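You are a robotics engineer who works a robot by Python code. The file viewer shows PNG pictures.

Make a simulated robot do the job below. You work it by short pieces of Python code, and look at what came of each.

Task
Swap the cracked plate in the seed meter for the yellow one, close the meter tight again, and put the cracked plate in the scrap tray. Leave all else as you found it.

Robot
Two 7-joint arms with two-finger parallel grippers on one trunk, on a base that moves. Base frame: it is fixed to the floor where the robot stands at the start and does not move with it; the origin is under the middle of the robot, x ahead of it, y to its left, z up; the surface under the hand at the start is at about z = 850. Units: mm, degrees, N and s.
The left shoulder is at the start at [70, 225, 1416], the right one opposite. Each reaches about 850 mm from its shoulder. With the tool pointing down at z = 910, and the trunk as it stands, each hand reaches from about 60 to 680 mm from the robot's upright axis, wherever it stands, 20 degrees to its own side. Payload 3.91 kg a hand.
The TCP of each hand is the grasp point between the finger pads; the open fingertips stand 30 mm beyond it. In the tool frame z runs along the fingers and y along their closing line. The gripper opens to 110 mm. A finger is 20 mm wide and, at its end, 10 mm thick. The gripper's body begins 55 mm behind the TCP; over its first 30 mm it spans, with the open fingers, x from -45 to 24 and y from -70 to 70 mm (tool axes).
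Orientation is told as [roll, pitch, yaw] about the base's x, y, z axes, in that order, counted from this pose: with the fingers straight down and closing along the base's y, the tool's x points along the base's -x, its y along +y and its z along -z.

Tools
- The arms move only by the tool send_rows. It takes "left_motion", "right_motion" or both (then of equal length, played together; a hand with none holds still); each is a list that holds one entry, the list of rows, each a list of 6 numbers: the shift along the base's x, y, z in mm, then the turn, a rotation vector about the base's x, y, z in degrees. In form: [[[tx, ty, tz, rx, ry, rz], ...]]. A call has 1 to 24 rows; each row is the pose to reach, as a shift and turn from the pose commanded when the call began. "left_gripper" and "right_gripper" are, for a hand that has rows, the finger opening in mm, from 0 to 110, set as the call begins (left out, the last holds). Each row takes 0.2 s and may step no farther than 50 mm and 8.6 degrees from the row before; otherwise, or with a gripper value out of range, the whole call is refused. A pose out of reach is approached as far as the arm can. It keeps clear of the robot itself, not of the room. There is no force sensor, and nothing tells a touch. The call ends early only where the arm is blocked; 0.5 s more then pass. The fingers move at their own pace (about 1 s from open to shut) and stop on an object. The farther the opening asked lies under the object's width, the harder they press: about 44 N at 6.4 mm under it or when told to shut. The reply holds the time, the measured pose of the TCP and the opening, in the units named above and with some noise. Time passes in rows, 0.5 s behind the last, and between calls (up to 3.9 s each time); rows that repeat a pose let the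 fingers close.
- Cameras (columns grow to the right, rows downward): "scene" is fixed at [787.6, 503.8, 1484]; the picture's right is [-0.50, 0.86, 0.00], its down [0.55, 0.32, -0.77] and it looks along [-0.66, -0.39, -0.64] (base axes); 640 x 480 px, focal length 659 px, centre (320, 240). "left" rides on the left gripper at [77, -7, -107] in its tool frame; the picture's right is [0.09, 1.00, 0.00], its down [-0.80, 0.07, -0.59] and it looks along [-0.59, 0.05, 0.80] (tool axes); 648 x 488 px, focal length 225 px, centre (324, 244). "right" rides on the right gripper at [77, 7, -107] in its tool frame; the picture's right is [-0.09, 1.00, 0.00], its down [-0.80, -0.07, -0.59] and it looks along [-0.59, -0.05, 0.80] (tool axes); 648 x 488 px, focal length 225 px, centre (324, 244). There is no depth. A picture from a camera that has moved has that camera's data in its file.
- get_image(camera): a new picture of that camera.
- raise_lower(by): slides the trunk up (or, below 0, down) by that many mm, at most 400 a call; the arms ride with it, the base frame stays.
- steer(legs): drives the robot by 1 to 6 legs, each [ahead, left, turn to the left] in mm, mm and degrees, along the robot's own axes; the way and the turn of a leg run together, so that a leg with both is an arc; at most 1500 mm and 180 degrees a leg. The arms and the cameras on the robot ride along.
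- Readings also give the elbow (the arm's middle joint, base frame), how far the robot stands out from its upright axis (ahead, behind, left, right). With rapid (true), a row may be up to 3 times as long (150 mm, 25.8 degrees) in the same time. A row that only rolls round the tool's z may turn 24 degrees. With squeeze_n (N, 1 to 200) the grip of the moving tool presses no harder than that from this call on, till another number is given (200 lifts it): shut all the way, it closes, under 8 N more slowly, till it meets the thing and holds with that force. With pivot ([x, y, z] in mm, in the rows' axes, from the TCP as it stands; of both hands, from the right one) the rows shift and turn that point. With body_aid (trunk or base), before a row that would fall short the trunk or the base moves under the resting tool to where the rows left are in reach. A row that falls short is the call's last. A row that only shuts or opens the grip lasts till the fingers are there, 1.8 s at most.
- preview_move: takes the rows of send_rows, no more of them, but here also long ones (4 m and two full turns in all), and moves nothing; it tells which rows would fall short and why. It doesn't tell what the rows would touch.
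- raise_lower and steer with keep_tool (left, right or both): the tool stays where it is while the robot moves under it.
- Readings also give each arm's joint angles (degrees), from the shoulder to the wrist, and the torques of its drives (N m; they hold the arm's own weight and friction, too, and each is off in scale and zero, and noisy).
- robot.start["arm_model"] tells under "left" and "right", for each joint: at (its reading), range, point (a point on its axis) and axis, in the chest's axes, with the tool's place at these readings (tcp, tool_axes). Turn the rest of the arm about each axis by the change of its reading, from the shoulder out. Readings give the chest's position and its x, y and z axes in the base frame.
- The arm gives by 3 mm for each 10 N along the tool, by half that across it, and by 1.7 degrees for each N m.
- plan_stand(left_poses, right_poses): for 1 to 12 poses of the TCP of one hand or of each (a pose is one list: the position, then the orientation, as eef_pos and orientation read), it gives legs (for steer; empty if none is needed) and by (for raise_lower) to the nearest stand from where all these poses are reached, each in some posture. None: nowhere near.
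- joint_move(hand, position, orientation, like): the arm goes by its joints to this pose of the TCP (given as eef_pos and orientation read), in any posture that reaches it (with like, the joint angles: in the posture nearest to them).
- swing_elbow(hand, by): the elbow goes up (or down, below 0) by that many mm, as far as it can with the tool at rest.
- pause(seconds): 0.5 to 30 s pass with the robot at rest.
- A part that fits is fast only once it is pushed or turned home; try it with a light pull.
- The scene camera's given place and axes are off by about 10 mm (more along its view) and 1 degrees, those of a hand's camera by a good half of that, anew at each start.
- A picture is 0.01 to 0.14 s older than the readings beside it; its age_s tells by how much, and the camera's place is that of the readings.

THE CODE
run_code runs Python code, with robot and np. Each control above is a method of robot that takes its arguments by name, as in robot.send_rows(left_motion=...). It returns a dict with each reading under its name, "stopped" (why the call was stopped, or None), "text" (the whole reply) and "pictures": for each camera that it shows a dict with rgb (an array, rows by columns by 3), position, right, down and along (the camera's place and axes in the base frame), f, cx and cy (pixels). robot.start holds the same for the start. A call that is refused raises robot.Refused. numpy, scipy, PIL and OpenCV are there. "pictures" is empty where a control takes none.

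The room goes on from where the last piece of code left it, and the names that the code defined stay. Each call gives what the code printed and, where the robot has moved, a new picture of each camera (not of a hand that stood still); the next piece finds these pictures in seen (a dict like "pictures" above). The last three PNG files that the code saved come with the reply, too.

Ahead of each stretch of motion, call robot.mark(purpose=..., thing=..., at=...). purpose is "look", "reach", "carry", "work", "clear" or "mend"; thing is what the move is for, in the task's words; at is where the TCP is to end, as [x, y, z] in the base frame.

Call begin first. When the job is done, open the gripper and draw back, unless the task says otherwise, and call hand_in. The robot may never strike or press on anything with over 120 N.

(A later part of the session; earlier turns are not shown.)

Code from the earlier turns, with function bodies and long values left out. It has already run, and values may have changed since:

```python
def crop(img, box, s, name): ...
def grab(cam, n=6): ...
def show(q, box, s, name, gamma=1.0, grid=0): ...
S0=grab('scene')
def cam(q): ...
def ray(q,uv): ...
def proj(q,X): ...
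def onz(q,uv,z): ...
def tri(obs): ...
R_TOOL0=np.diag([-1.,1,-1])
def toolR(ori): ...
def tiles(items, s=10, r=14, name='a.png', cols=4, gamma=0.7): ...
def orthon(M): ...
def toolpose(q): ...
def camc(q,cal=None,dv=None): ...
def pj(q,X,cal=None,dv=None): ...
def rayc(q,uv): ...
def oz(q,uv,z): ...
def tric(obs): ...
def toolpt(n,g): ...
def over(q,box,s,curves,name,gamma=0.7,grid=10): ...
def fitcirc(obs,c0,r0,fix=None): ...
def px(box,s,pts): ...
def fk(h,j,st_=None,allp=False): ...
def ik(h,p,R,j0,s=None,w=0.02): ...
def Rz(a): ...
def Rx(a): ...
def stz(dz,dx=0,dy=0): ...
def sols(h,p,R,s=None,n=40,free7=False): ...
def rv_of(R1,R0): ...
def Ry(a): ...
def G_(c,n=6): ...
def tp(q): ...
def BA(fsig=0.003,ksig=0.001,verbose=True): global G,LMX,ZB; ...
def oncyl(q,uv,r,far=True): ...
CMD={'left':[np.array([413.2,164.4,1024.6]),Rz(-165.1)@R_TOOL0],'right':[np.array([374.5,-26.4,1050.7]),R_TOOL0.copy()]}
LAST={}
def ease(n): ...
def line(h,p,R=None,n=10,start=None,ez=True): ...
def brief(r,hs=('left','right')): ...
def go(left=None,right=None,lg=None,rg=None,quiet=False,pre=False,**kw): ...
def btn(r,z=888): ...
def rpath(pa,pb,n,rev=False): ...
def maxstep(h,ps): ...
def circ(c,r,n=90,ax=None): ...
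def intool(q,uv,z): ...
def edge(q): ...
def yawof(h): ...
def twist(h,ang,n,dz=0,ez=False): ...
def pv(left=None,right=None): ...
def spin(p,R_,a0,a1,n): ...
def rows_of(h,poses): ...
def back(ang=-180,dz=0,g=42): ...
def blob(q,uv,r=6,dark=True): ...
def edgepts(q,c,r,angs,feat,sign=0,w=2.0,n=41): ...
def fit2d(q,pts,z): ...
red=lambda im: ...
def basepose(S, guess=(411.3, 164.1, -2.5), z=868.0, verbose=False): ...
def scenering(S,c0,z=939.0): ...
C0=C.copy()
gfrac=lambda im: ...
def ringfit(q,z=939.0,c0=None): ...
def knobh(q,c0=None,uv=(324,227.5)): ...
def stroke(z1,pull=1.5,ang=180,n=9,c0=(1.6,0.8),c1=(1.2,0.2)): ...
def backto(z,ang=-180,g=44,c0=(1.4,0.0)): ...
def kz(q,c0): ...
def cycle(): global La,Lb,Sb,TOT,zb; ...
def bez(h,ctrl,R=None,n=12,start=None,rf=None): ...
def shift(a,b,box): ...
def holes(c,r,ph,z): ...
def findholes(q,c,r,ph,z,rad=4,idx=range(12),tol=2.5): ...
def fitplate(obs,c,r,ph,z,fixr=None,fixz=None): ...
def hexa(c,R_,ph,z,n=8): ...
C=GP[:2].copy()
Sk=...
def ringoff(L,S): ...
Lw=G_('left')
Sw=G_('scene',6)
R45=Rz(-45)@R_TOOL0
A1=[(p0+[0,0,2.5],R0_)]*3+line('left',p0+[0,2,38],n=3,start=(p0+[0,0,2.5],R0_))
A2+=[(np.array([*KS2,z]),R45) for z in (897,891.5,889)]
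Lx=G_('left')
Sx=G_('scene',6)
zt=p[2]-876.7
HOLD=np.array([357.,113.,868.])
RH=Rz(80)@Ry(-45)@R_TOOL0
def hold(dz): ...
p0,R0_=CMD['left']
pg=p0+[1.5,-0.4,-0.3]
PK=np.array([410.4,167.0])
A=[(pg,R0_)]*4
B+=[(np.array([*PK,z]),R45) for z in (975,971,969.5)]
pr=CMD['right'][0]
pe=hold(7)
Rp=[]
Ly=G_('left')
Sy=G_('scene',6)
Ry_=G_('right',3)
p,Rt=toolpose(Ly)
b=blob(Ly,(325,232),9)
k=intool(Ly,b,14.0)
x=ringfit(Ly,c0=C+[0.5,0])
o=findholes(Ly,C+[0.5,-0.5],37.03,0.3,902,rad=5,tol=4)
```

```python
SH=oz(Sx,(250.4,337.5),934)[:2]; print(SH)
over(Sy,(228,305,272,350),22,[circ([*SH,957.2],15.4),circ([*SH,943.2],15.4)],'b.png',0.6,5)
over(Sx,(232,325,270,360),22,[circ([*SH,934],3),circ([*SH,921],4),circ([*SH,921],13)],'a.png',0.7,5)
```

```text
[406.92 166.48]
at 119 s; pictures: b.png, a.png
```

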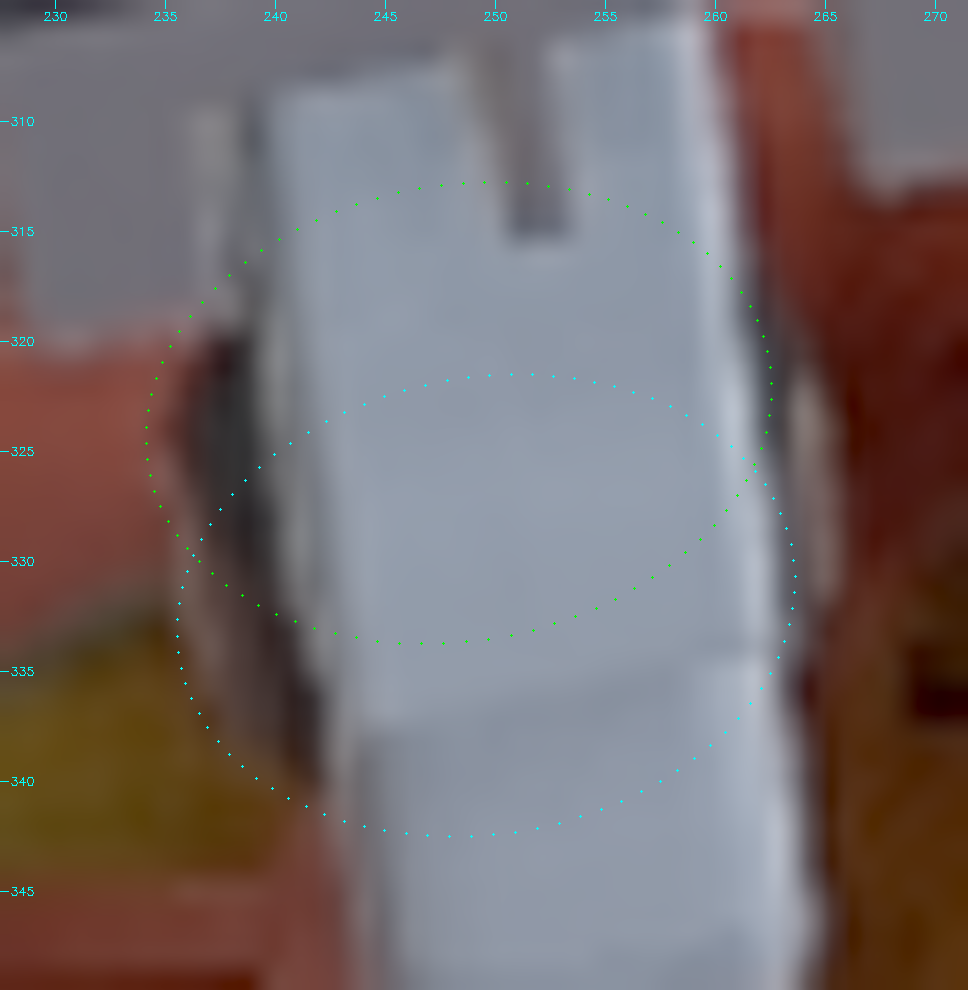

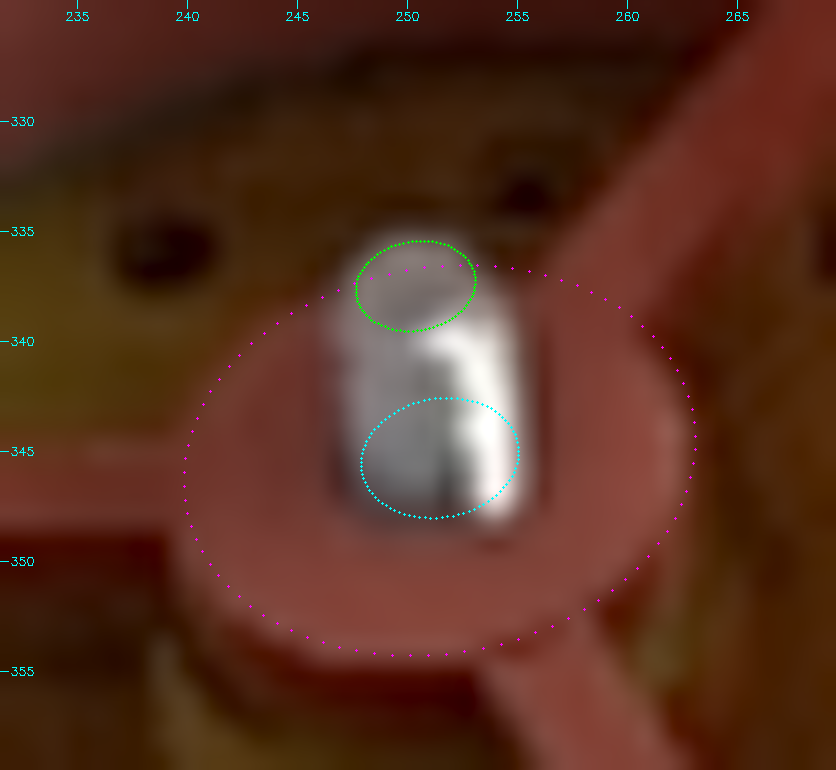

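```python
HOLD=np.array([360.,113.,868.])
p0,R0_=CMD['left']; p1=p0+[0.4,-1.7,-1.0]
Lp=[(p1,R0_)]*2+line('left',[p1[0],p1[1],962.0],n=4,start=(p1,R0_),ez=False)
r=go(Lp,line('right',hold(-3.5),n=6))
Lz=G_('left'); Sz=G_('scene',6); Rz_=G_('right',3); print(tp(Lz),tp(Rz_),shift(Sk,Sz,(180,385,215,415)),shift(Sy,Sz,(240,305,265,352)))
def knobh2(q,c0=None,uv=(324.8,233)):
    return knobh(q,C+[0.5,-0.5] if c0 is None else c0,uv)
print(knobh2(Ly)); print(knobh2(Lz))
```

```text
t 120.6 stopped None {}
left [407.6, 164.5, 965.1] [0.1, 0.3, -44.9] gap 29.9 | cmd [410.8 165.3 962. ] [  0.   0. -45.]
   j [-7.0, 2.2, -11.6, 102.1, 5.2, -94.9, -38.4] tq [5.31, -1.95, -1.19, 9.31, -0.02, 0.55, -0.01]
right [355.4, 99.0, 900.2] [0.1, -45.5, 79.9] gap 0.2 | cmd [357.54  99.07 892.78] [  0. -45.  80.]
   j [43.2, 22.8, -101.9, 82.4, -11.7, -8.8, 44.3] tq [9.65, -0.35, 2.57, 1.1, -0.16, -0.63, -0.02]
(array([408.32, 165.75, 964.53]), array([  0.25,   0.23, -44.89])) (array([355.53,  98.08, 900.04]), array([  0.05, -45.55,  79.91])) [-0.06 -0.07] [-2.04  3.24]
knob z 954.63 side 0.87 ring [408.07 164.82  46.36] e 0.07 n 66 uv [324.78 232.82]
knob z 951.91 side 0.85 ring [409.21 166.7   46.05] e 0.07 n 67 uv [324.85 232.82]
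at 121 s; pictures: scene, right, left
```

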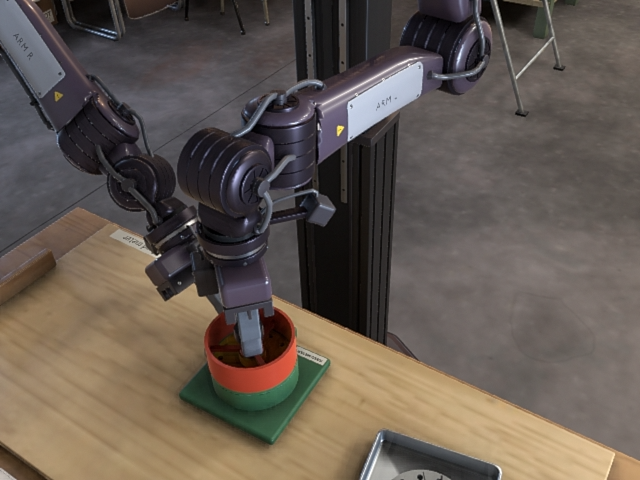

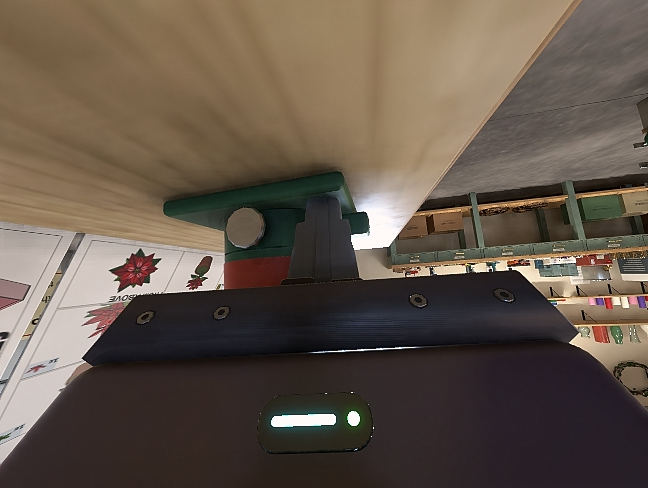

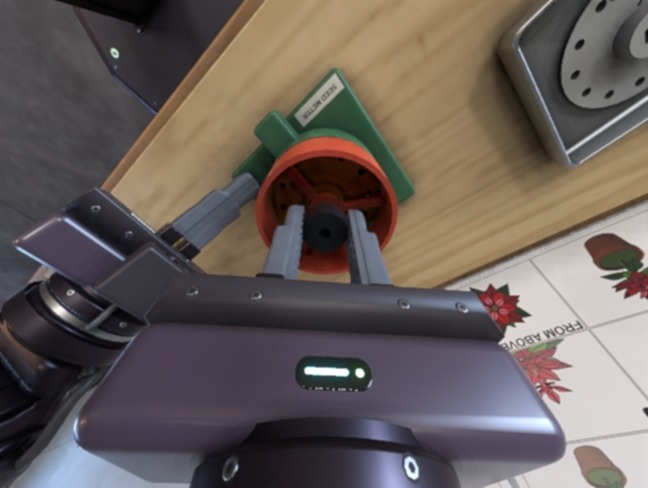

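```python
p0,R0_=CMD['left']
r=go(line('left',p0+[-0.1,0.7,-3.5],n=3,ez=False))
M1=G_('left'); T1=G_('scene',6); print(tp(M1),shift(Sk,T1,(180,385,215,415)),shift(Sz,T1,(240,308,265,355)))
print(knobh2(M1))
```

```text
t 121.4 stopped None {}
left [408.5, 165.8, 959.1] [0.0, 0.4, -44.9] gap 29.9 | cmd [410.7 166.  958.5] [  0.   0. -45.]
   j [-7.1, 2.0, -11.3, 101.4, 5.1, -94.1, -38.6] tq [5.25, -1.93, -0.03, 11.26, -0.01, 0.41, -0.07]
(array([407.67, 167.19, 958.97]), array([  0.18,   0.26, -44.9 ])) [-0.12 -0.11] [1.02 3.32]
knob z 946.21 side 0.11 ring [408.23 167.55  45.84] e 0.06 n 66 uv [324.97 232.88]
at 121 s; pictures: scene, left
```

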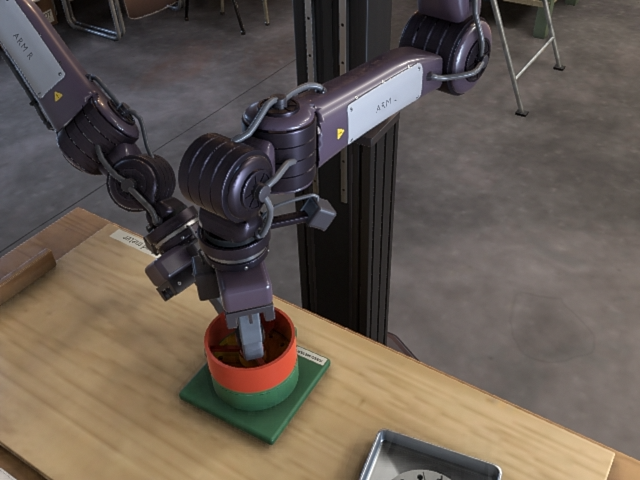

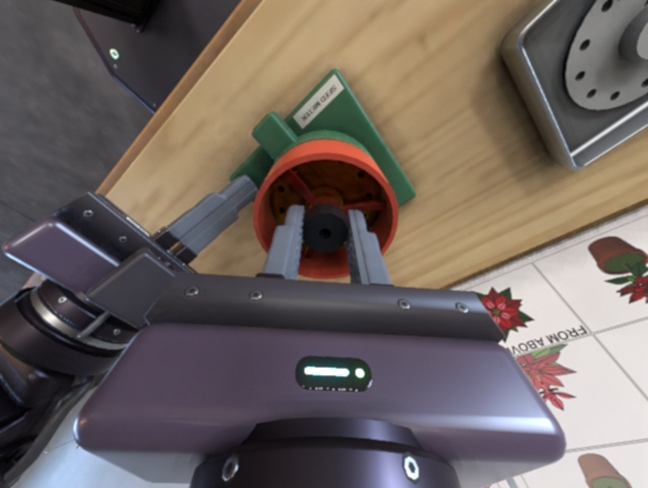

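```python
p0,R0_=CMD['left']; a=p0+[0,0,-1.5]; b=np.array([408.9,167.5,a[2]-0.6])
Lp=[(a,R0_)]+[(a+(b-a)*f+np.array([0.2,0.8,0])*np.sin(np.pi*f),Rz(-155*f)@R0_) for f in np.arange(1,11)/10]
t=pv(Lp); print(t)
if 'every' in t:
    robot.mark(purpose="work",thing="knob of the seed meter",at=b.tolist())
    r=go(Lp); IN=155
    M2=G_('left'); T2=G_('scene',6); print(tp(M2),shift(Sk,T2,(180,385,215,415)),shift(Sk,T2,(250,415,300,448)))
    print(knobh2(M2))
    over(M2,(250,140,400,280),6,[],'a.png',0.45)
    p,R_=CMD['left']
    for dz in (0,1.5): print(dz,pv([(p+[1,-1,dz],Rz(a_)@R_) for a_ in np.linspace(20,360,18)]))
```

```text
every row is in reach
t 124.1 stopped None {}
left [406.7, 166.6, 958.4] [0.0, 0.1, 159.9] gap 29.9 | cmd [408.9 167.5 956.4] [  0.   0. 160.]
   j [-2.1, -6.1, 6.8, 95.9, -63.5, -96.3, -143.8] tq [4.73, -1.58, -1.32, 8.3, -0.34, -0.36, -0.16]
(array([407.9 , 167.57, 958.92]), array([  0.04,   0.21, 159.99])) [-0.14 -0.1 ] [0.  0.1]
knob z 946.61 side 0.31 ring [407.9  167.69  46.37] e 0.07 n 53 uv [324.53 233.01]
0 every row is in reach
1.5 every row is in reach
at 124 s; pictures: scene, left, a.png
```

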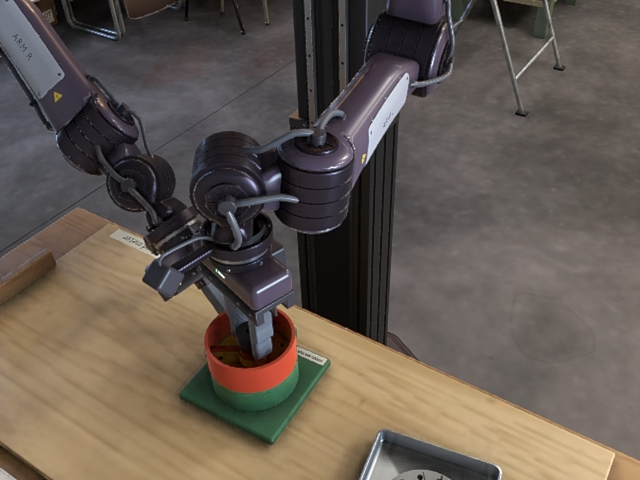

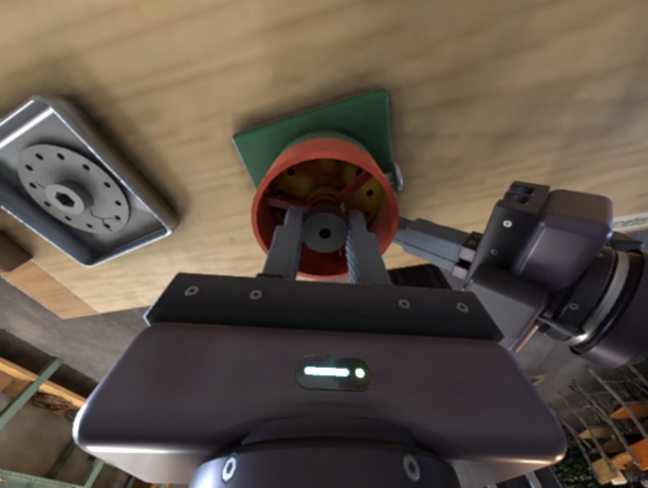

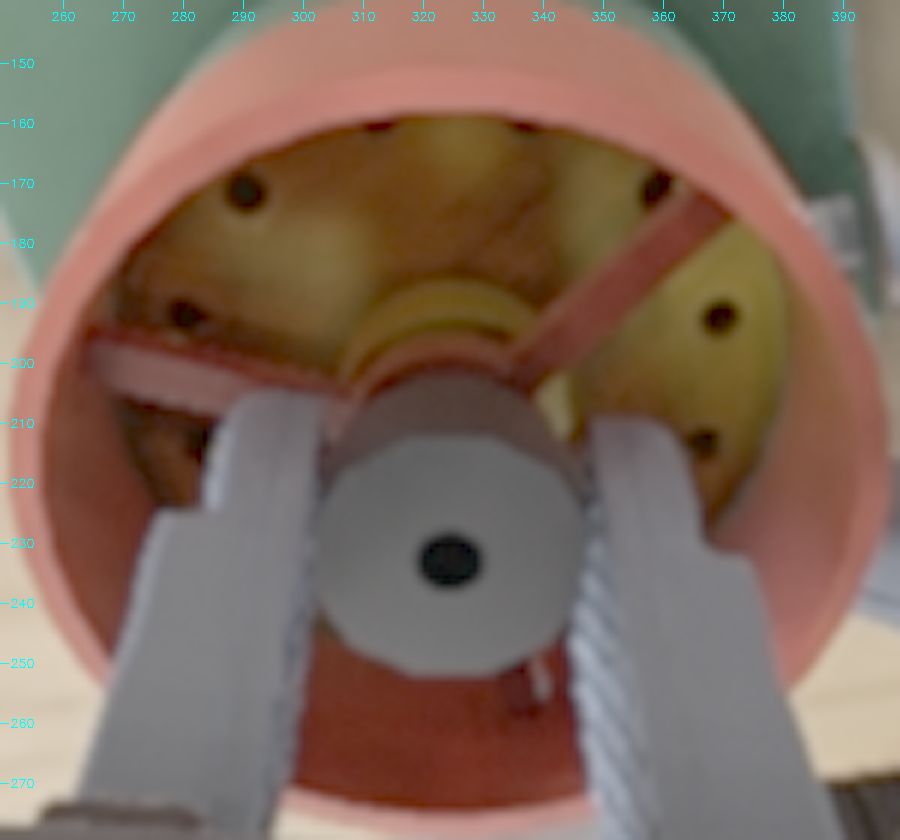

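```python
p,R_=CMD['left']; pe=np.array([410.6,166.2,957.5])
cyc=[(p+(pe-p)*a_/360,Rz(a_)@R_) for a_ in np.linspace(30,360,12)]+[(p+(pe-p)*a_/360,Rz(a_)@R_) for a_ in np.linspace(330,0,12)]
t=pv(cyc); print(t)
def windback(pe,ang=360,g=44,n=16):
    p,R_=CMD['left']; a=np.array([p[0],p[1],pe[2]])
    return [(a,R_)]+[(a+(pe-a)*f,Rz(ang*f)@R_) for f in np.arange(1,n+1)/n]
if 'every' in t:
    r=go(windback(pe),lg=44)
    M3=G_('left'); T3=G_('scene',6); print(tp(M3),knobh2(M3),scenering(T3,C))
    print(intool(M3,blob(M3,(325,233),9),tp(M3)[0][2]-945.5))
    over(M3,(250,140,400,280),6,[],'a.png',0.45)
```

```text
left hand would fall short: row 14, 15, 16, 17, 18, 19, 20 (row 14: joint 5, 7 at its end (1 is at the shoulder); short by 2.0 mm and 16.0 degrees; another posture of the arm reaches the last pose; with body_aid the robot looks for a place from which the rows
at 124 s; pictures: scene
```

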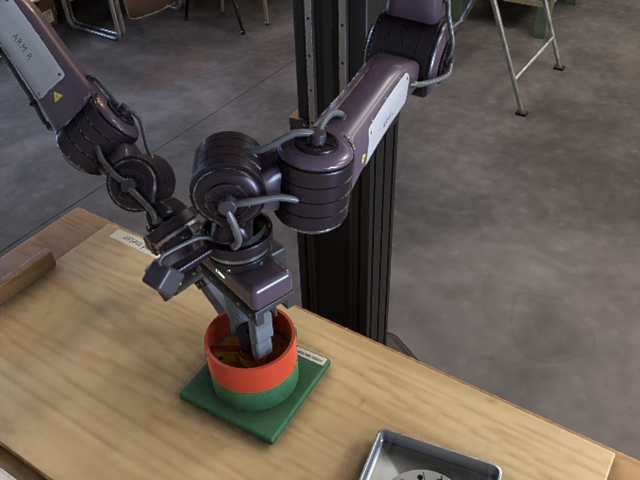

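```python
def rows_of(h,poses):
    p0,R0_=CMD[h]; out=[]; prev=np.zeros(3)
    for p,R in poses:
        v=rv_of(R,R0_); a=np.linalg.norm(v)
        u=v/a if a>1e-3 else (prev/np.linalg.norm(prev) if np.linalg.norm(prev)>1e-3 else np.array([0,0,1.]))
        if a<=1e-3: a=0
        v=min([u*(a+360*k) for k in (-2,-1,0,1)],key=lambda x:np.linalg.norm(x-prev))
        prev=v; out.append([*map(float,p-p0),*map(float,v)])
    return [out]
print([round(x[5]) for x in rows_of('left',cyc)[0]])
t=pv(cyc); print(t)
if 'every' in t:
    r=go(windback(pe),lg=44)
    M3=G_('left'); T3=G_('scene',6); print(tp(M3),knobh2(M3),scenering(T3,C))
    print(intool(M3,blob(M3,(325,233),9),tp(M3)[0][2]-945.5))
    over(M3,(250,140,400,280),6,[],'a.png',0.45)
```

```text
[30, 60, 90, 120, 150, 180, 210, 240, 270, 300, 330, 360, 330, 300, 270, 240, 210, 180, 150, 120, 90, 60, 30, 0]
every row is in reach
t 128.0 stopped None {}
left [406.8, 167.4, 958.5] [0.0, -0.3, 160.3] gap 44.2 | cmd [410.6 166.2 957.5] [  0.   0. 160.]
   j [1.5, 6.8, -27.6, 94.4, 67.5, -97.2, 120.5] tq [6.38, -1.63, 1.11, 9.58, -0.04, 0.15, -0.05]
(array([407.5 , 167.54, 958.46]), array([ -0.22,  -0.36, 160.17])) knob z 946.70 side 0.35 ring [406.49 168.05  46.42] e 0.12 n 52 uv [324.52 234.67] (array([407.79, 166.36]), np.float64(0.17631314391140052), 45)
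[-1.81  0.33 12.96]
at 128 s; pictures: scene, left, a.png
```

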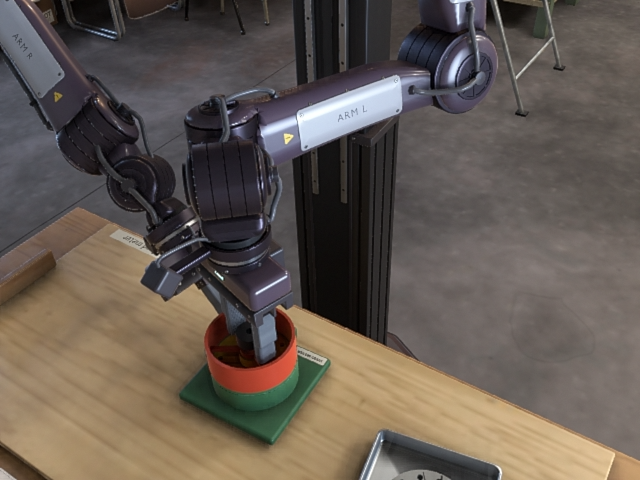

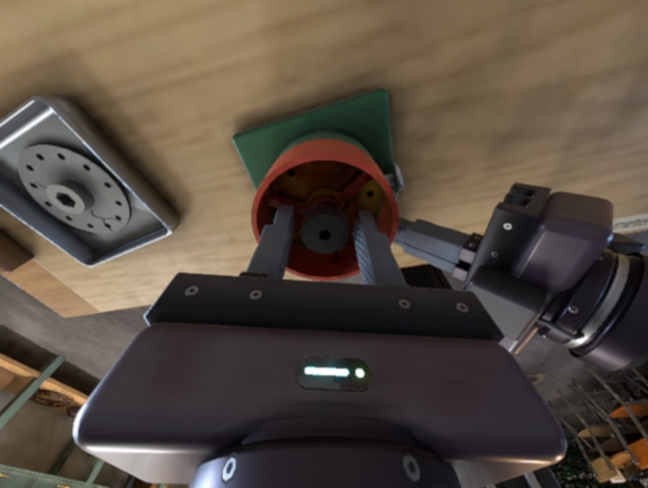

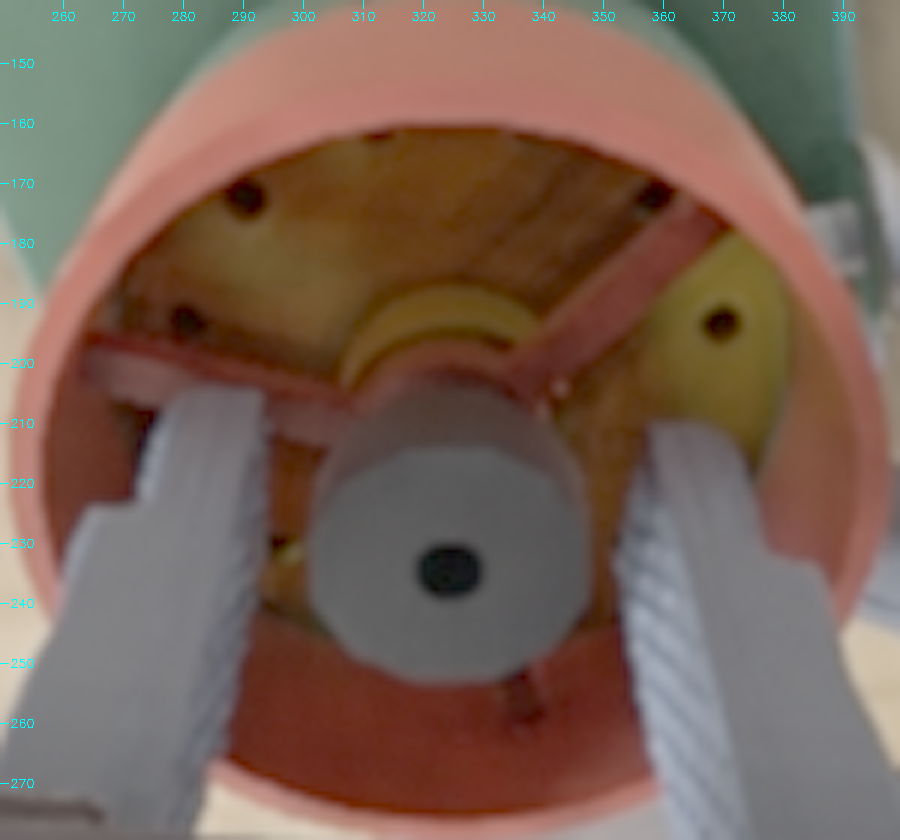

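```python
def screw(z1,ang=360,fix=(0,0),end=(408.6,167.3),n=17,push=1.2):
    p0,R0_=CMD['left']; a=p0+[*fix,0]; b=np.array([*end,z1])
    return [(a,R0_)]+[(a+(b-a)*f*np.array([ang/360,ang/360,1])-[0,0,push*min(1,4*f)],Rz(-ang*f)@R0_) for f in np.arange(1,n+1)/n]
p0,R0_=CMD['left']
Lp=screw(956.3,fix=(-1.1,0.3)); Lp=[Lp[0]]*3+Lp
t=pv(Lp); print(t,maxstep('left',Lp))
if 'every' in t:
    r=go(Lp,lg=0); IN+=360
    M4=G_('left'); T4=G_('scene',6); print(IN,tp(M4),shift(Sk,T4,(180,385,215,415)),shift(Sk,T4,(250,415,300,448)))
    print(knobh2(M4),scenering(T4,C))
    over(M4,(250,140,400,280),6,[],'a.png',0.45)
```

```text
every row is in reach (np.float64(1.140175425099163), np.float64(21.17647058823535))
t 132.6 stopped None {}
left [405.6, 168.4, 957.6] [-0.1, 0.1, 160.2] gap 30.2 | cmd [408.6 167.3 955.1] [  0.   0. 160.]
   j [-0.5, -7.3, 9.1, 94.1, -72.3, -97.3, -136.9] tq [3.81, -2.13, -1.72, 6.75, -0.41, 0.06, -0.1]
515 (array([406.47, 167.6 , 956.55]), array([ -0.01,   0.11, 160.23])) [0.01 0.04] [0.   0.27]
knob z 945.21 side 0.34 ring [407.98 167.27  45.92] e 0.07 n 52 uv [324.67 231.8 ] (array([407.81, 166.42]), np.float64(0.15483949795317642), 45)
at 133 s; pictures: scene, left, a.png
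```

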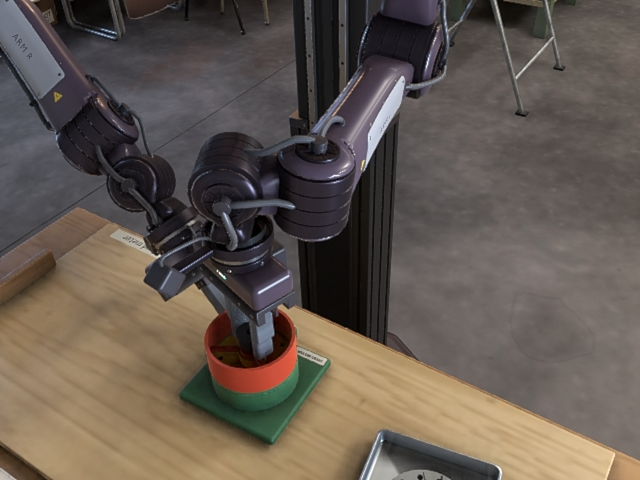

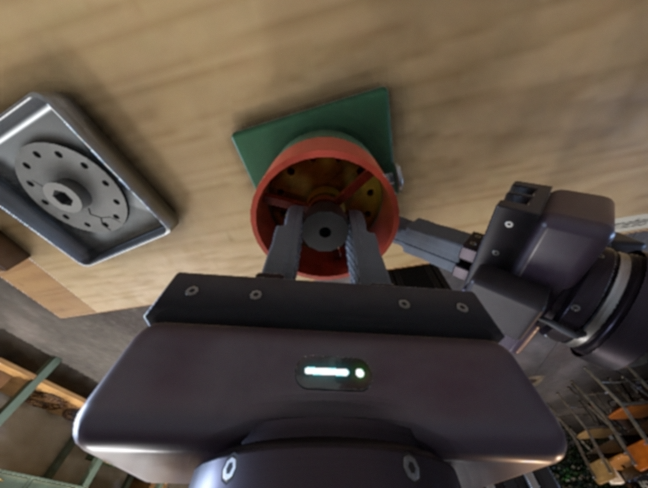

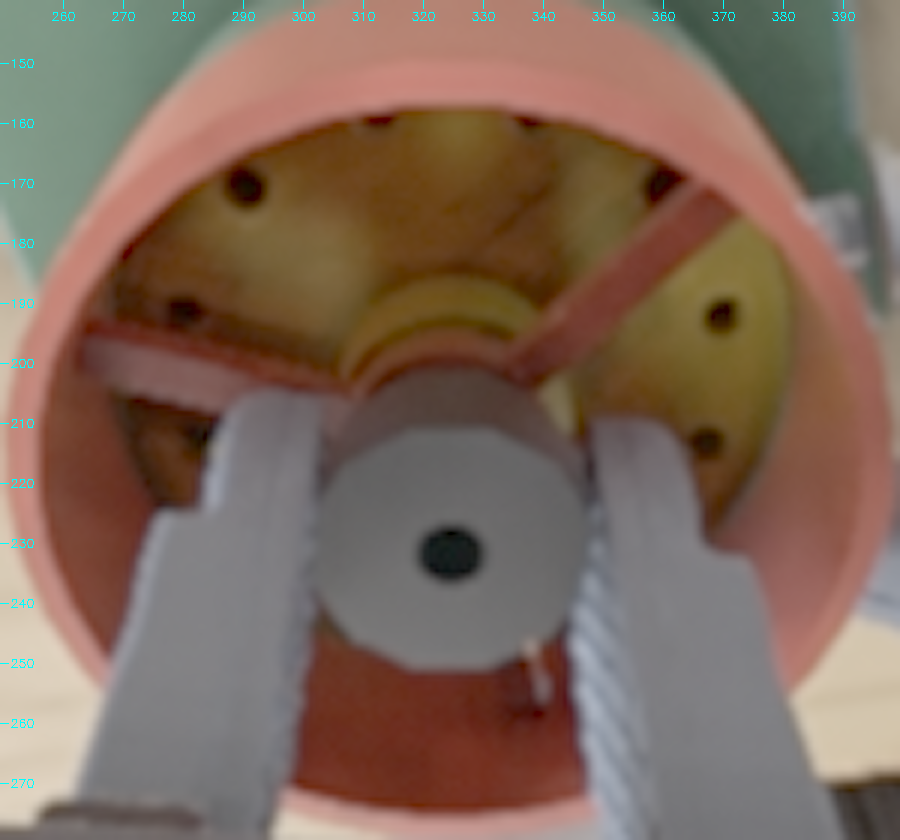

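```python
for i in range(2):
    r=go(windback(np.array([409.8,166.4,956.3])),lg=44,quiet=True)
    M=G_('left',3); k=intool(M,blob(M,(325,231),9),tp(M)[0][2]-(946.5-IN/360*1.25)); print('open',r['left_eef_pos'],k)
    Rt=toolpose(M)[1]; fx=np.clip((Rt@np.array([k[0],k[1]-0.3,0]))[:2]*0.7,-1.5,1.5)
    Lp=screw(955.1,fix=tuple(fx),push=0.3); Lp=[Lp[0]]*(3 if np.abs(fx).max()>1e-3 else 0)+Lp
    t=pv(Lp)
    if 'every' not in t: print(t); break
    r=go(Lp,lg=0); IN+=360
    M4=G_('left'); T4=G_('scene',4); print(IN,tp(M4),shift(Sk,T4,(180,385,215,415)),shift(Sk,T4,(250,415,300,448)))
    print(knobh2(M4,uv=(325,231)),scenering(T4,C))
    if abs(r['left_joint torques'][6])>0.3: break
over(M4,(250,140,400,280),6,[],'a.png',0.45)
```

```text
open [406.6, 167.6, 958.2] [-1.39 -0.6  13.19]
t 141.4 stopped None {}
left [405.6, 168.5, 955.3] [0.1, -0.3, 160.0] gap 30.7 | cmd [408.6 167.3 954.8] [  0.   0. 160.]
   j [-1.2, -6.3, 7.6, 94.6, -67.0, -96.7, -140.9] tq [5.34, -1.72, -1.84, 10.45, -0.17, -0.01, 0.0]
875 (array([406.97, 166.42, 956.05]), array([  0.04,  -0.26, 160.03])) [0.09 0.15] [0.07 0.47]
knob z 944.10 side 0.30 ring [407.63 166.32  46.14] e 0.07 n 50 uv [324.6 232.3] (array([407.87, 166.63]), np.float64(0.12231893744922928), 45)
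open [405.6, 165.3, 957.0] [-0.22 -1.69 14.94]
t 149.9 stopped None {}
left [405.7, 168.5, 956.6] [0.1, 0.0, 160.0] gap 30.4 | cmd [408.6 167.3 954.8] [  0.   0. 160.]
   j [-1.0, -6.7, 8.4, 94.4, -69.8, -96.8, -139.0] tq [5.42, -1.69, -2.03, 9.93, -0.22, -0.1, -0.02]
1235 (array([406.17, 168.45, 956.37]), array([  0.05,  -0.05, 159.88])) [0.12 0.2 ] [0.21 0.54]
knob z 945.93 side 1.33 ring [409.43 168.71  44.47] e 0.37 n 54 uv [324.6  230.52] (array([407.93, 166.76]), np.float64(0.12483460336381569), 44)
at 150 s; pictures: scene, a.png
```

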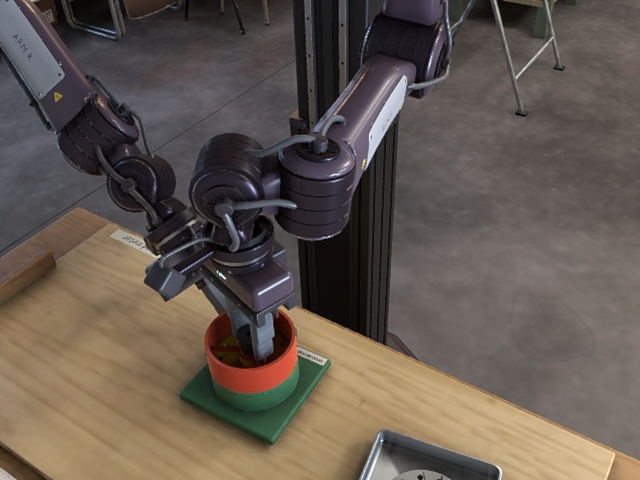

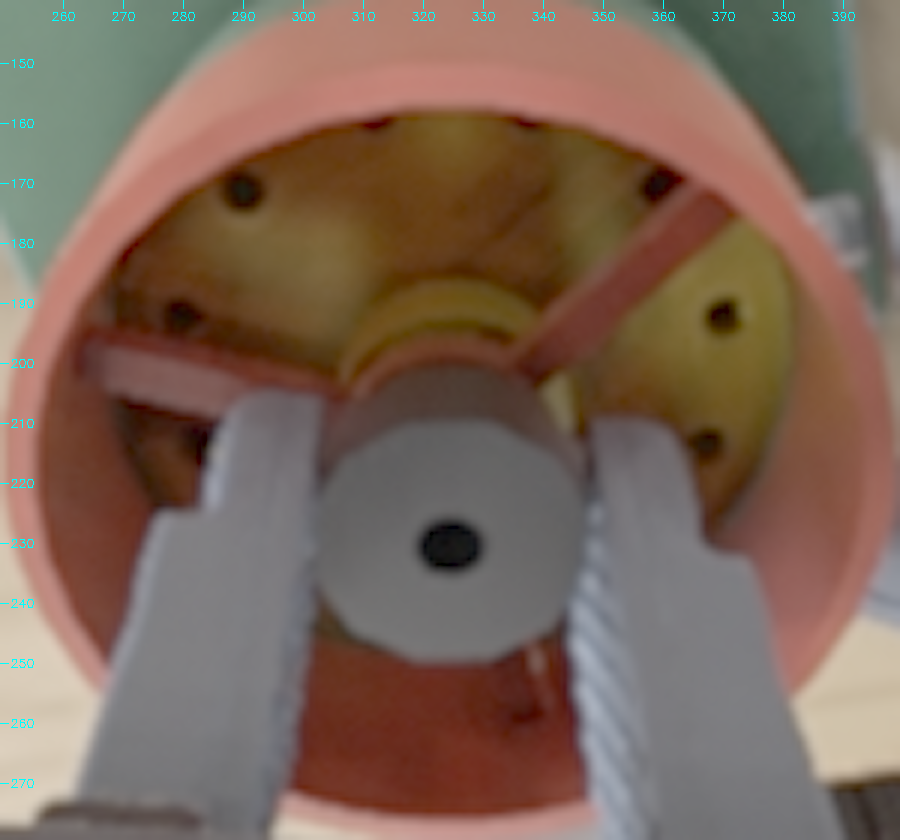

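```python
for c0 in ([407.5,168.5],[406.8,168.8]): print(knobh(M4,np.array(c0),(325,231)))
r=go(windback(np.array([409.8,166.8,955.8])),lg=44,quiet=True)
M=G_('left',4); k=intool(M,blob(M,(325,231),9),tp(M)[0][2]-(946.5-IN/360*1.25)); print('open',r['left_eef_pos'],k)
Rt=toolpose(M)[1]; fx=np.clip((Rt@np.array([k[0],k[1]-0.3,0]))[:2]*0.7,-1.5,1.5)
Lp=screw(954.6,ang=140,fix=tuple(fx),push=0.3,n=8); Lp=[Lp[0]]*3+Lp
t=pv(Lp); print(t)
if 'every' in t:
    r=go(Lp,lg=0); IN+=140
    M5=G_('left'); T5=G_('scene',4); print(IN,tp(M5),shift(Sk,T5,(180,385,215,415)),shift(Sk,T5,(250,415,300,448)))
    print(knobh(M5,tp(M5)[0][:2]+[0.5,0],(325,231)),scenering(T5,C))
```

```text
knob z 942.84 side 0.27 ring [407.24 168.2   46.17] e 0.07 n 51 uv [324.6  230.52]
knob z 942.84 side 0.28 ring [407.24 168.2   46.16] e 0.07 n 51 uv [324.6  230.52]
open [407.1, 166.3, 957.8] [-1.1  -0.92 14.5 ]
every row is in reach
t 156.5 stopped None {}
left [408.1, 168.4, 954.5] [0.1, -0.4, 19.7] gap 30.2 | cmd [409.07 167.65 954.3 ] [ 0.  0. 20.]
   j [-7.6, 2.2, -11.5, 101.4, 7.6, -93.0, 24.0] tq [2.65, -1.79, -0.74, 9.69, -0.12, -1.49, -0.1]
1375 (array([409.02, 169.33, 956.37]), array([ 0.04, -0.42, 19.9 ])) [0.14 0.24] [0.27 0.59]
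knob z 942.34 side 0.69 ring [407.97 170.08  44.9 ] e 0.37 n 56 uv [324.91 230.59] (array([407.93, 166.89]), np.float64(0.1217836493624489), 43)
at 156 s; pictures: scene, left
```

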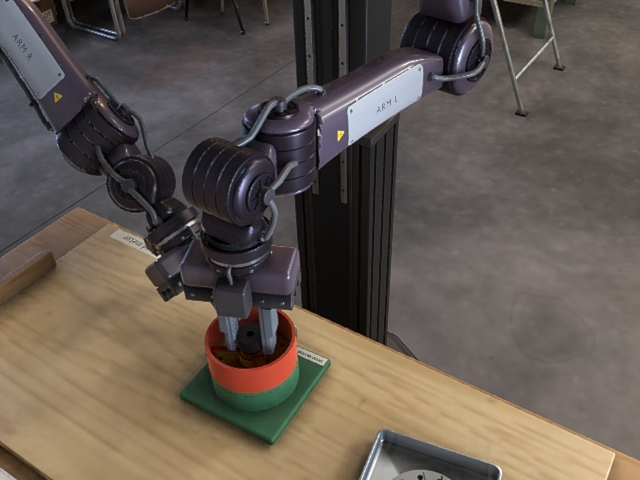

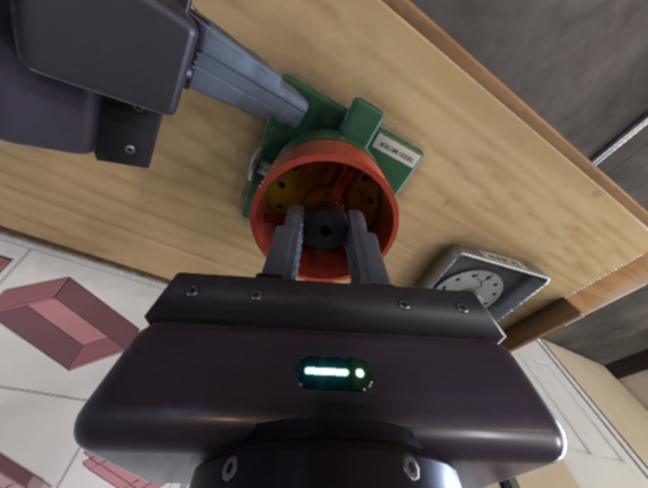

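```python
def step(a,n=2):
    global IN,M6,T6
    p0,R0_=CMD['left']
    r=go([(p0+np.array([0.15,-0.15,-1.25/360*25])*a/25*f,Rz(-a*f)@R0_) for f in np.arange(1,n+1)/n],quiet=True); IN+=a
    M6=G_('left',3); T6=G_('scene',3)
    lag=((r['left_orientation'][2]+tp(M6)[1][2])/2-yawof('left')+180)%360-180
    print(IN,'yaw',round(yawof('left')),'lag',round(lag,2),'gap',r['left_finger_gap'],'tq',r['left_joint torques'],r['left_eef_pos'],shift(Sk,T6,(180,385,215,415)),shift(Sk,T6,(250,415,300,448)),r['stopped'])
    return lag,r['left_joint torques'][6]
for i in range(6):
    lag,t7=step(25)
    if lag>0.7 or t7<-0.3 or LAST['stopped']: break
```

```text
1400 yaw -5 lag -0.2 gap 30.2 tq [2.17, -1.5, -1.28, 8.9, -0.22, -2.14, -0.06] [407.6, 167.8, 956.6] [0.18 0.21] [0.28 0.56] None
1425 yaw -30 lag 0.15 gap 30.2 tq [2.73, -1.36, -0.4, 8.96, -0.34, -1.84, -0.27] [407.4, 167.3, 956.6] [0.18 0.22] [0.34 0.56] None
1450 yaw -55 lag 0.49 gap 30.2 tq [3.58, -1.09, -0.36, 9.51, -0.45, -1.37, -0.4] [407.1, 166.2, 956.8] [0.22 0.19] [0.37 0.56] None
at 159 s; pictures: scene, left
```

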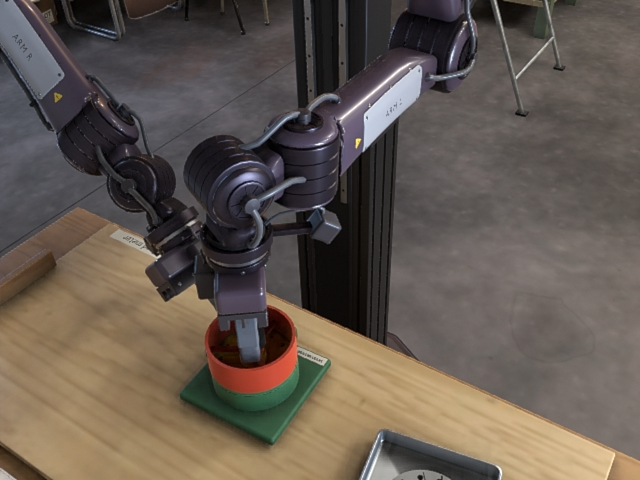

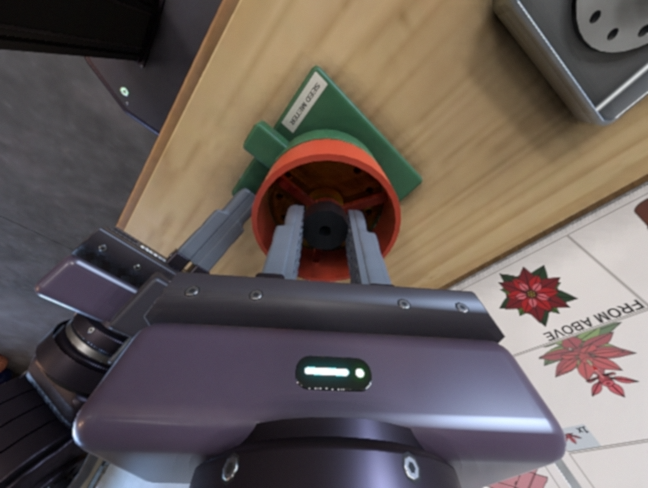

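```python
for i in range(4):
    lag,t7=step(12)
    if lag>1.3 or t7<-0.8 or LAST['stopped'] or LAST['left_finger_gap']>30.6: break
over(M6,(270,170,380,270),9,[],'a.png',0.4)
```

```text
1462 yaw -67 lag 0.28 gap 30.2 tq [4.45, -0.31, 0.0, 9.5, -0.37, -1.21, -0.43] [406.9, 166.1, 956.8] [0.29 0.22] [0.39 0.55] None
1474 yaw -79 lag 0.46 gap 30.2 tq [3.17, -0.45, -0.48, 9.5, -0.59, -1.03, -0.54] [406.6, 166.0, 956.7] [0.26 0.18] [0.39 0.54] None
1486 yaw -91 lag 0.53 gap 30.2 tq [4.81, -1.1, -0.24, 9.38, -0.51, -0.75, -0.58] [406.3, 167.0, 955.6] [0.28 0.15] [0.42 0.52] None
1498 yaw -103 lag 0.65 gap 30.2 tq [4.07, -0.67, -0.26, 8.92, -0.56, -0.4, -0.68] [405.9, 167.0, 955.6] [0.28 0.12] [0.41 0.52] None
at 162 s; pictures: scene, left, a.png
```

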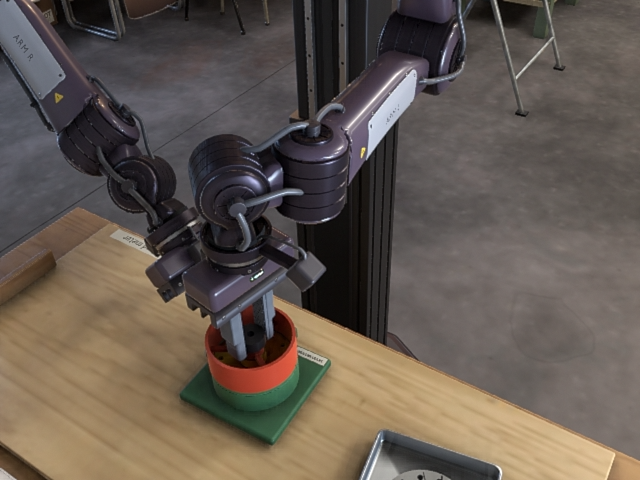

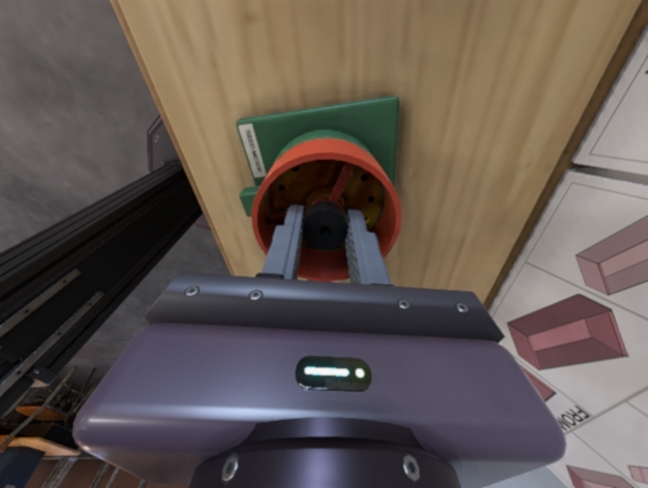

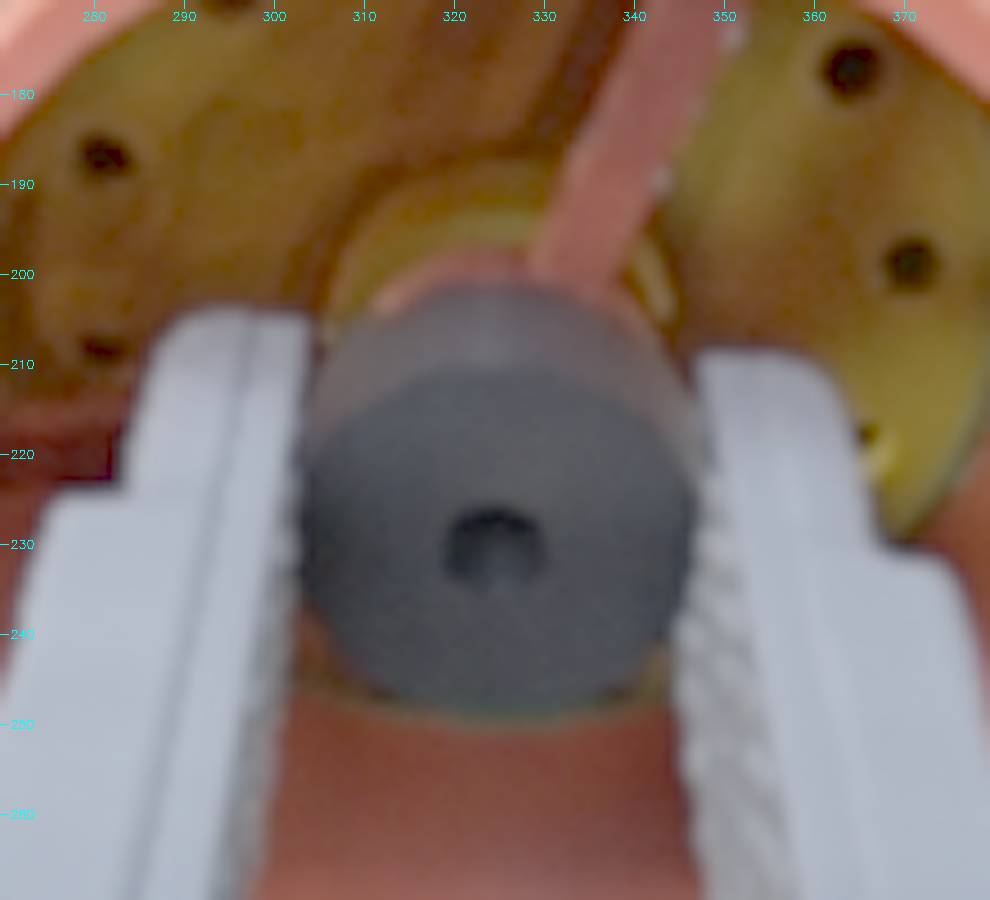

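```python
lag,t7=step(32,n=5)
over(M6,(270,170,380,270),9,[],'a.png',0.4)
print(knobh(M6,tp(M6)[0][:2]+[0.5,0],(325,231)))
```

```text
1530 yaw -135 lag 1.12 gap 30.4 tq [4.57, -0.99, -1.27, 9.43, -0.66, -0.36, -0.71] [406.4, 166.6, 955.2] [0.29 0.14] [0.41 0.52] None
knob z 941.10 side 0.99 ring [407.97 167.65  46.26] e 0.06 n 50 uv [323.99 231.1 ]
at 163 s; pictures: scene, left, a.png
```

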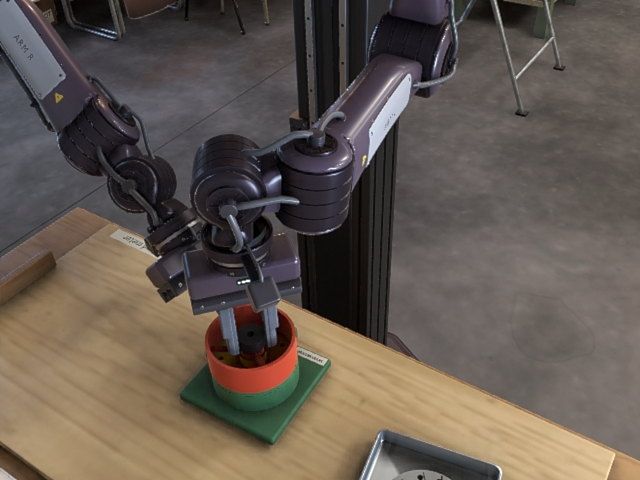

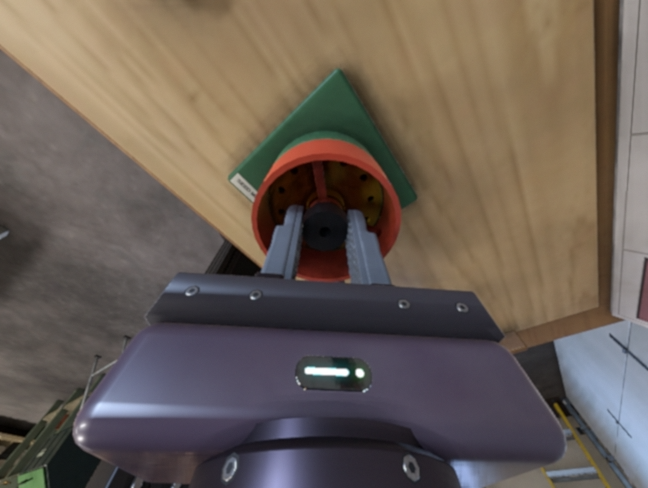

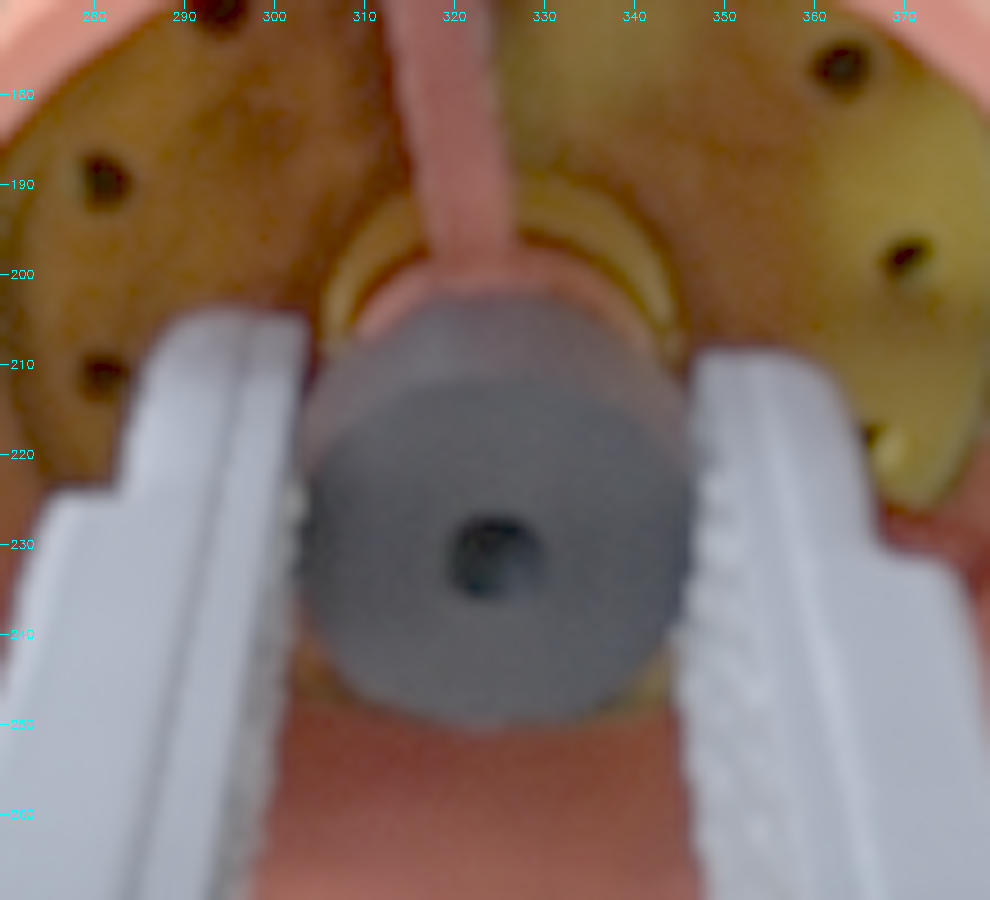

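```python
p0,R0_=CMD['left']; q0,Q0=CMD['right']
R1=Rz(1.0)@R0_
LA=[(p0,R1)]*3+line('left',p0+[0,0,50],n=4,start=(p0,R1))
RA=[(q0,Q0)]*2+bez('right',[q0+[0,0,30],q0+[-5,-55,65]],n=5)
LB=bez('left',[p0+[0,20,85],[385,330,1050]],n=7,start=LA[-1])
RB_=line('right',q0+[-10,-170,135],Rz(60)@Ry(-40)@R_TOOL0,n=7,start=RA[-1])
t=pv(LA+LB,RA+RB_); print(t)
if 'every' in t:
    robot.mark(purpose="clear",thing="seed meter",at=LB[-1][0].tolist())
    r=go(LA,RA,lg=46)
    r=go(LB,RB_,lg=110,rg=110)
    F=G_('scene',8); FL=G_('left')
    print(scenering(F,C),blob(F,(250,333),6),pj(F,[*SH,941.5]),pj(F,[*SH,942.5]),'start',blob(S0,(245.5,334.5),6))
    print(oz(F,blob(F,(250,333),6),941.5),oz(S0,blob(S0,(245.5,334.5),6),941.5),scenering(S0,C0))
    A=np.concatenate([S0['rgb'][290:455,165:340],F['rgb'][290:455,165:340]],1); show(A,(0,0,350,165),4,'a.png',0.7)
```

```text
every row is in reach
t 166.4 stopped None {}
left [407.0, 167.5, 1003.7] [0.1, -0.1, -133.9] gap 45.8 | cmd [ 410.    166.72 1003.76] [   0.    0. -134.]
   j [-7.0, -5.3, -0.8, 107.9, -26.1, -102.0, -108.3] tq [4.84, -2.32, -0.69, 10.49, -0.06, 0.0, -0.09]
right [351.9, 44.6, 959.6] [0.0, -44.8, 79.9] gap 0.2 | cmd [352.54  44.07 957.78] [  0. -45.  80.]
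   j [48.5, 36.9, -101.0, 100.4, -15.9, -12.0, 46.8] tq [12.09, 0.02, 5.84, 5.55, 0.98, 0.42, -0.07]
t 168.4 stopped None {}
left [382.6, 332.9, 1052.0] [-0.1, -0.2, -133.9] gap 110.3 | cmd [ 385.  330. 1050.] [   0.    0. -134.]
   j [-3.0, -10.2, 28.2, 116.1, -22.1, -110.1, -142.1] tq [4.78, 1.57, -1.45, 10.43, -0.06, 0.17, 0.02]
right [346.9, -70.5, 1027.6] [-0.1, -40.2, 60.1] gap 109.8 | cmd [ 347.54  -70.93 1027.78] [  0. -40.  60.]
   j [49.3, 62.0, -98.1, 124.1, -15.0, -24.6, 57.4] tq [9.31, 3.0, 5.08, 5.84, 1.04, 0.28, -0.08]
(array([407.87, 167.01]), np.float64(0.1777415487568419), 45) [250.11 333.43] [249.75 332.91] [249.67 332.29] start [245.86 334.83]
[407.36 167.27 941.5 ] [411.3  164.35 941.5 ] (array([411.15, 163.85]), np.float64(0.10354915283820176), 42)
at 168 s; pictures: scene, right, left, a.png
```

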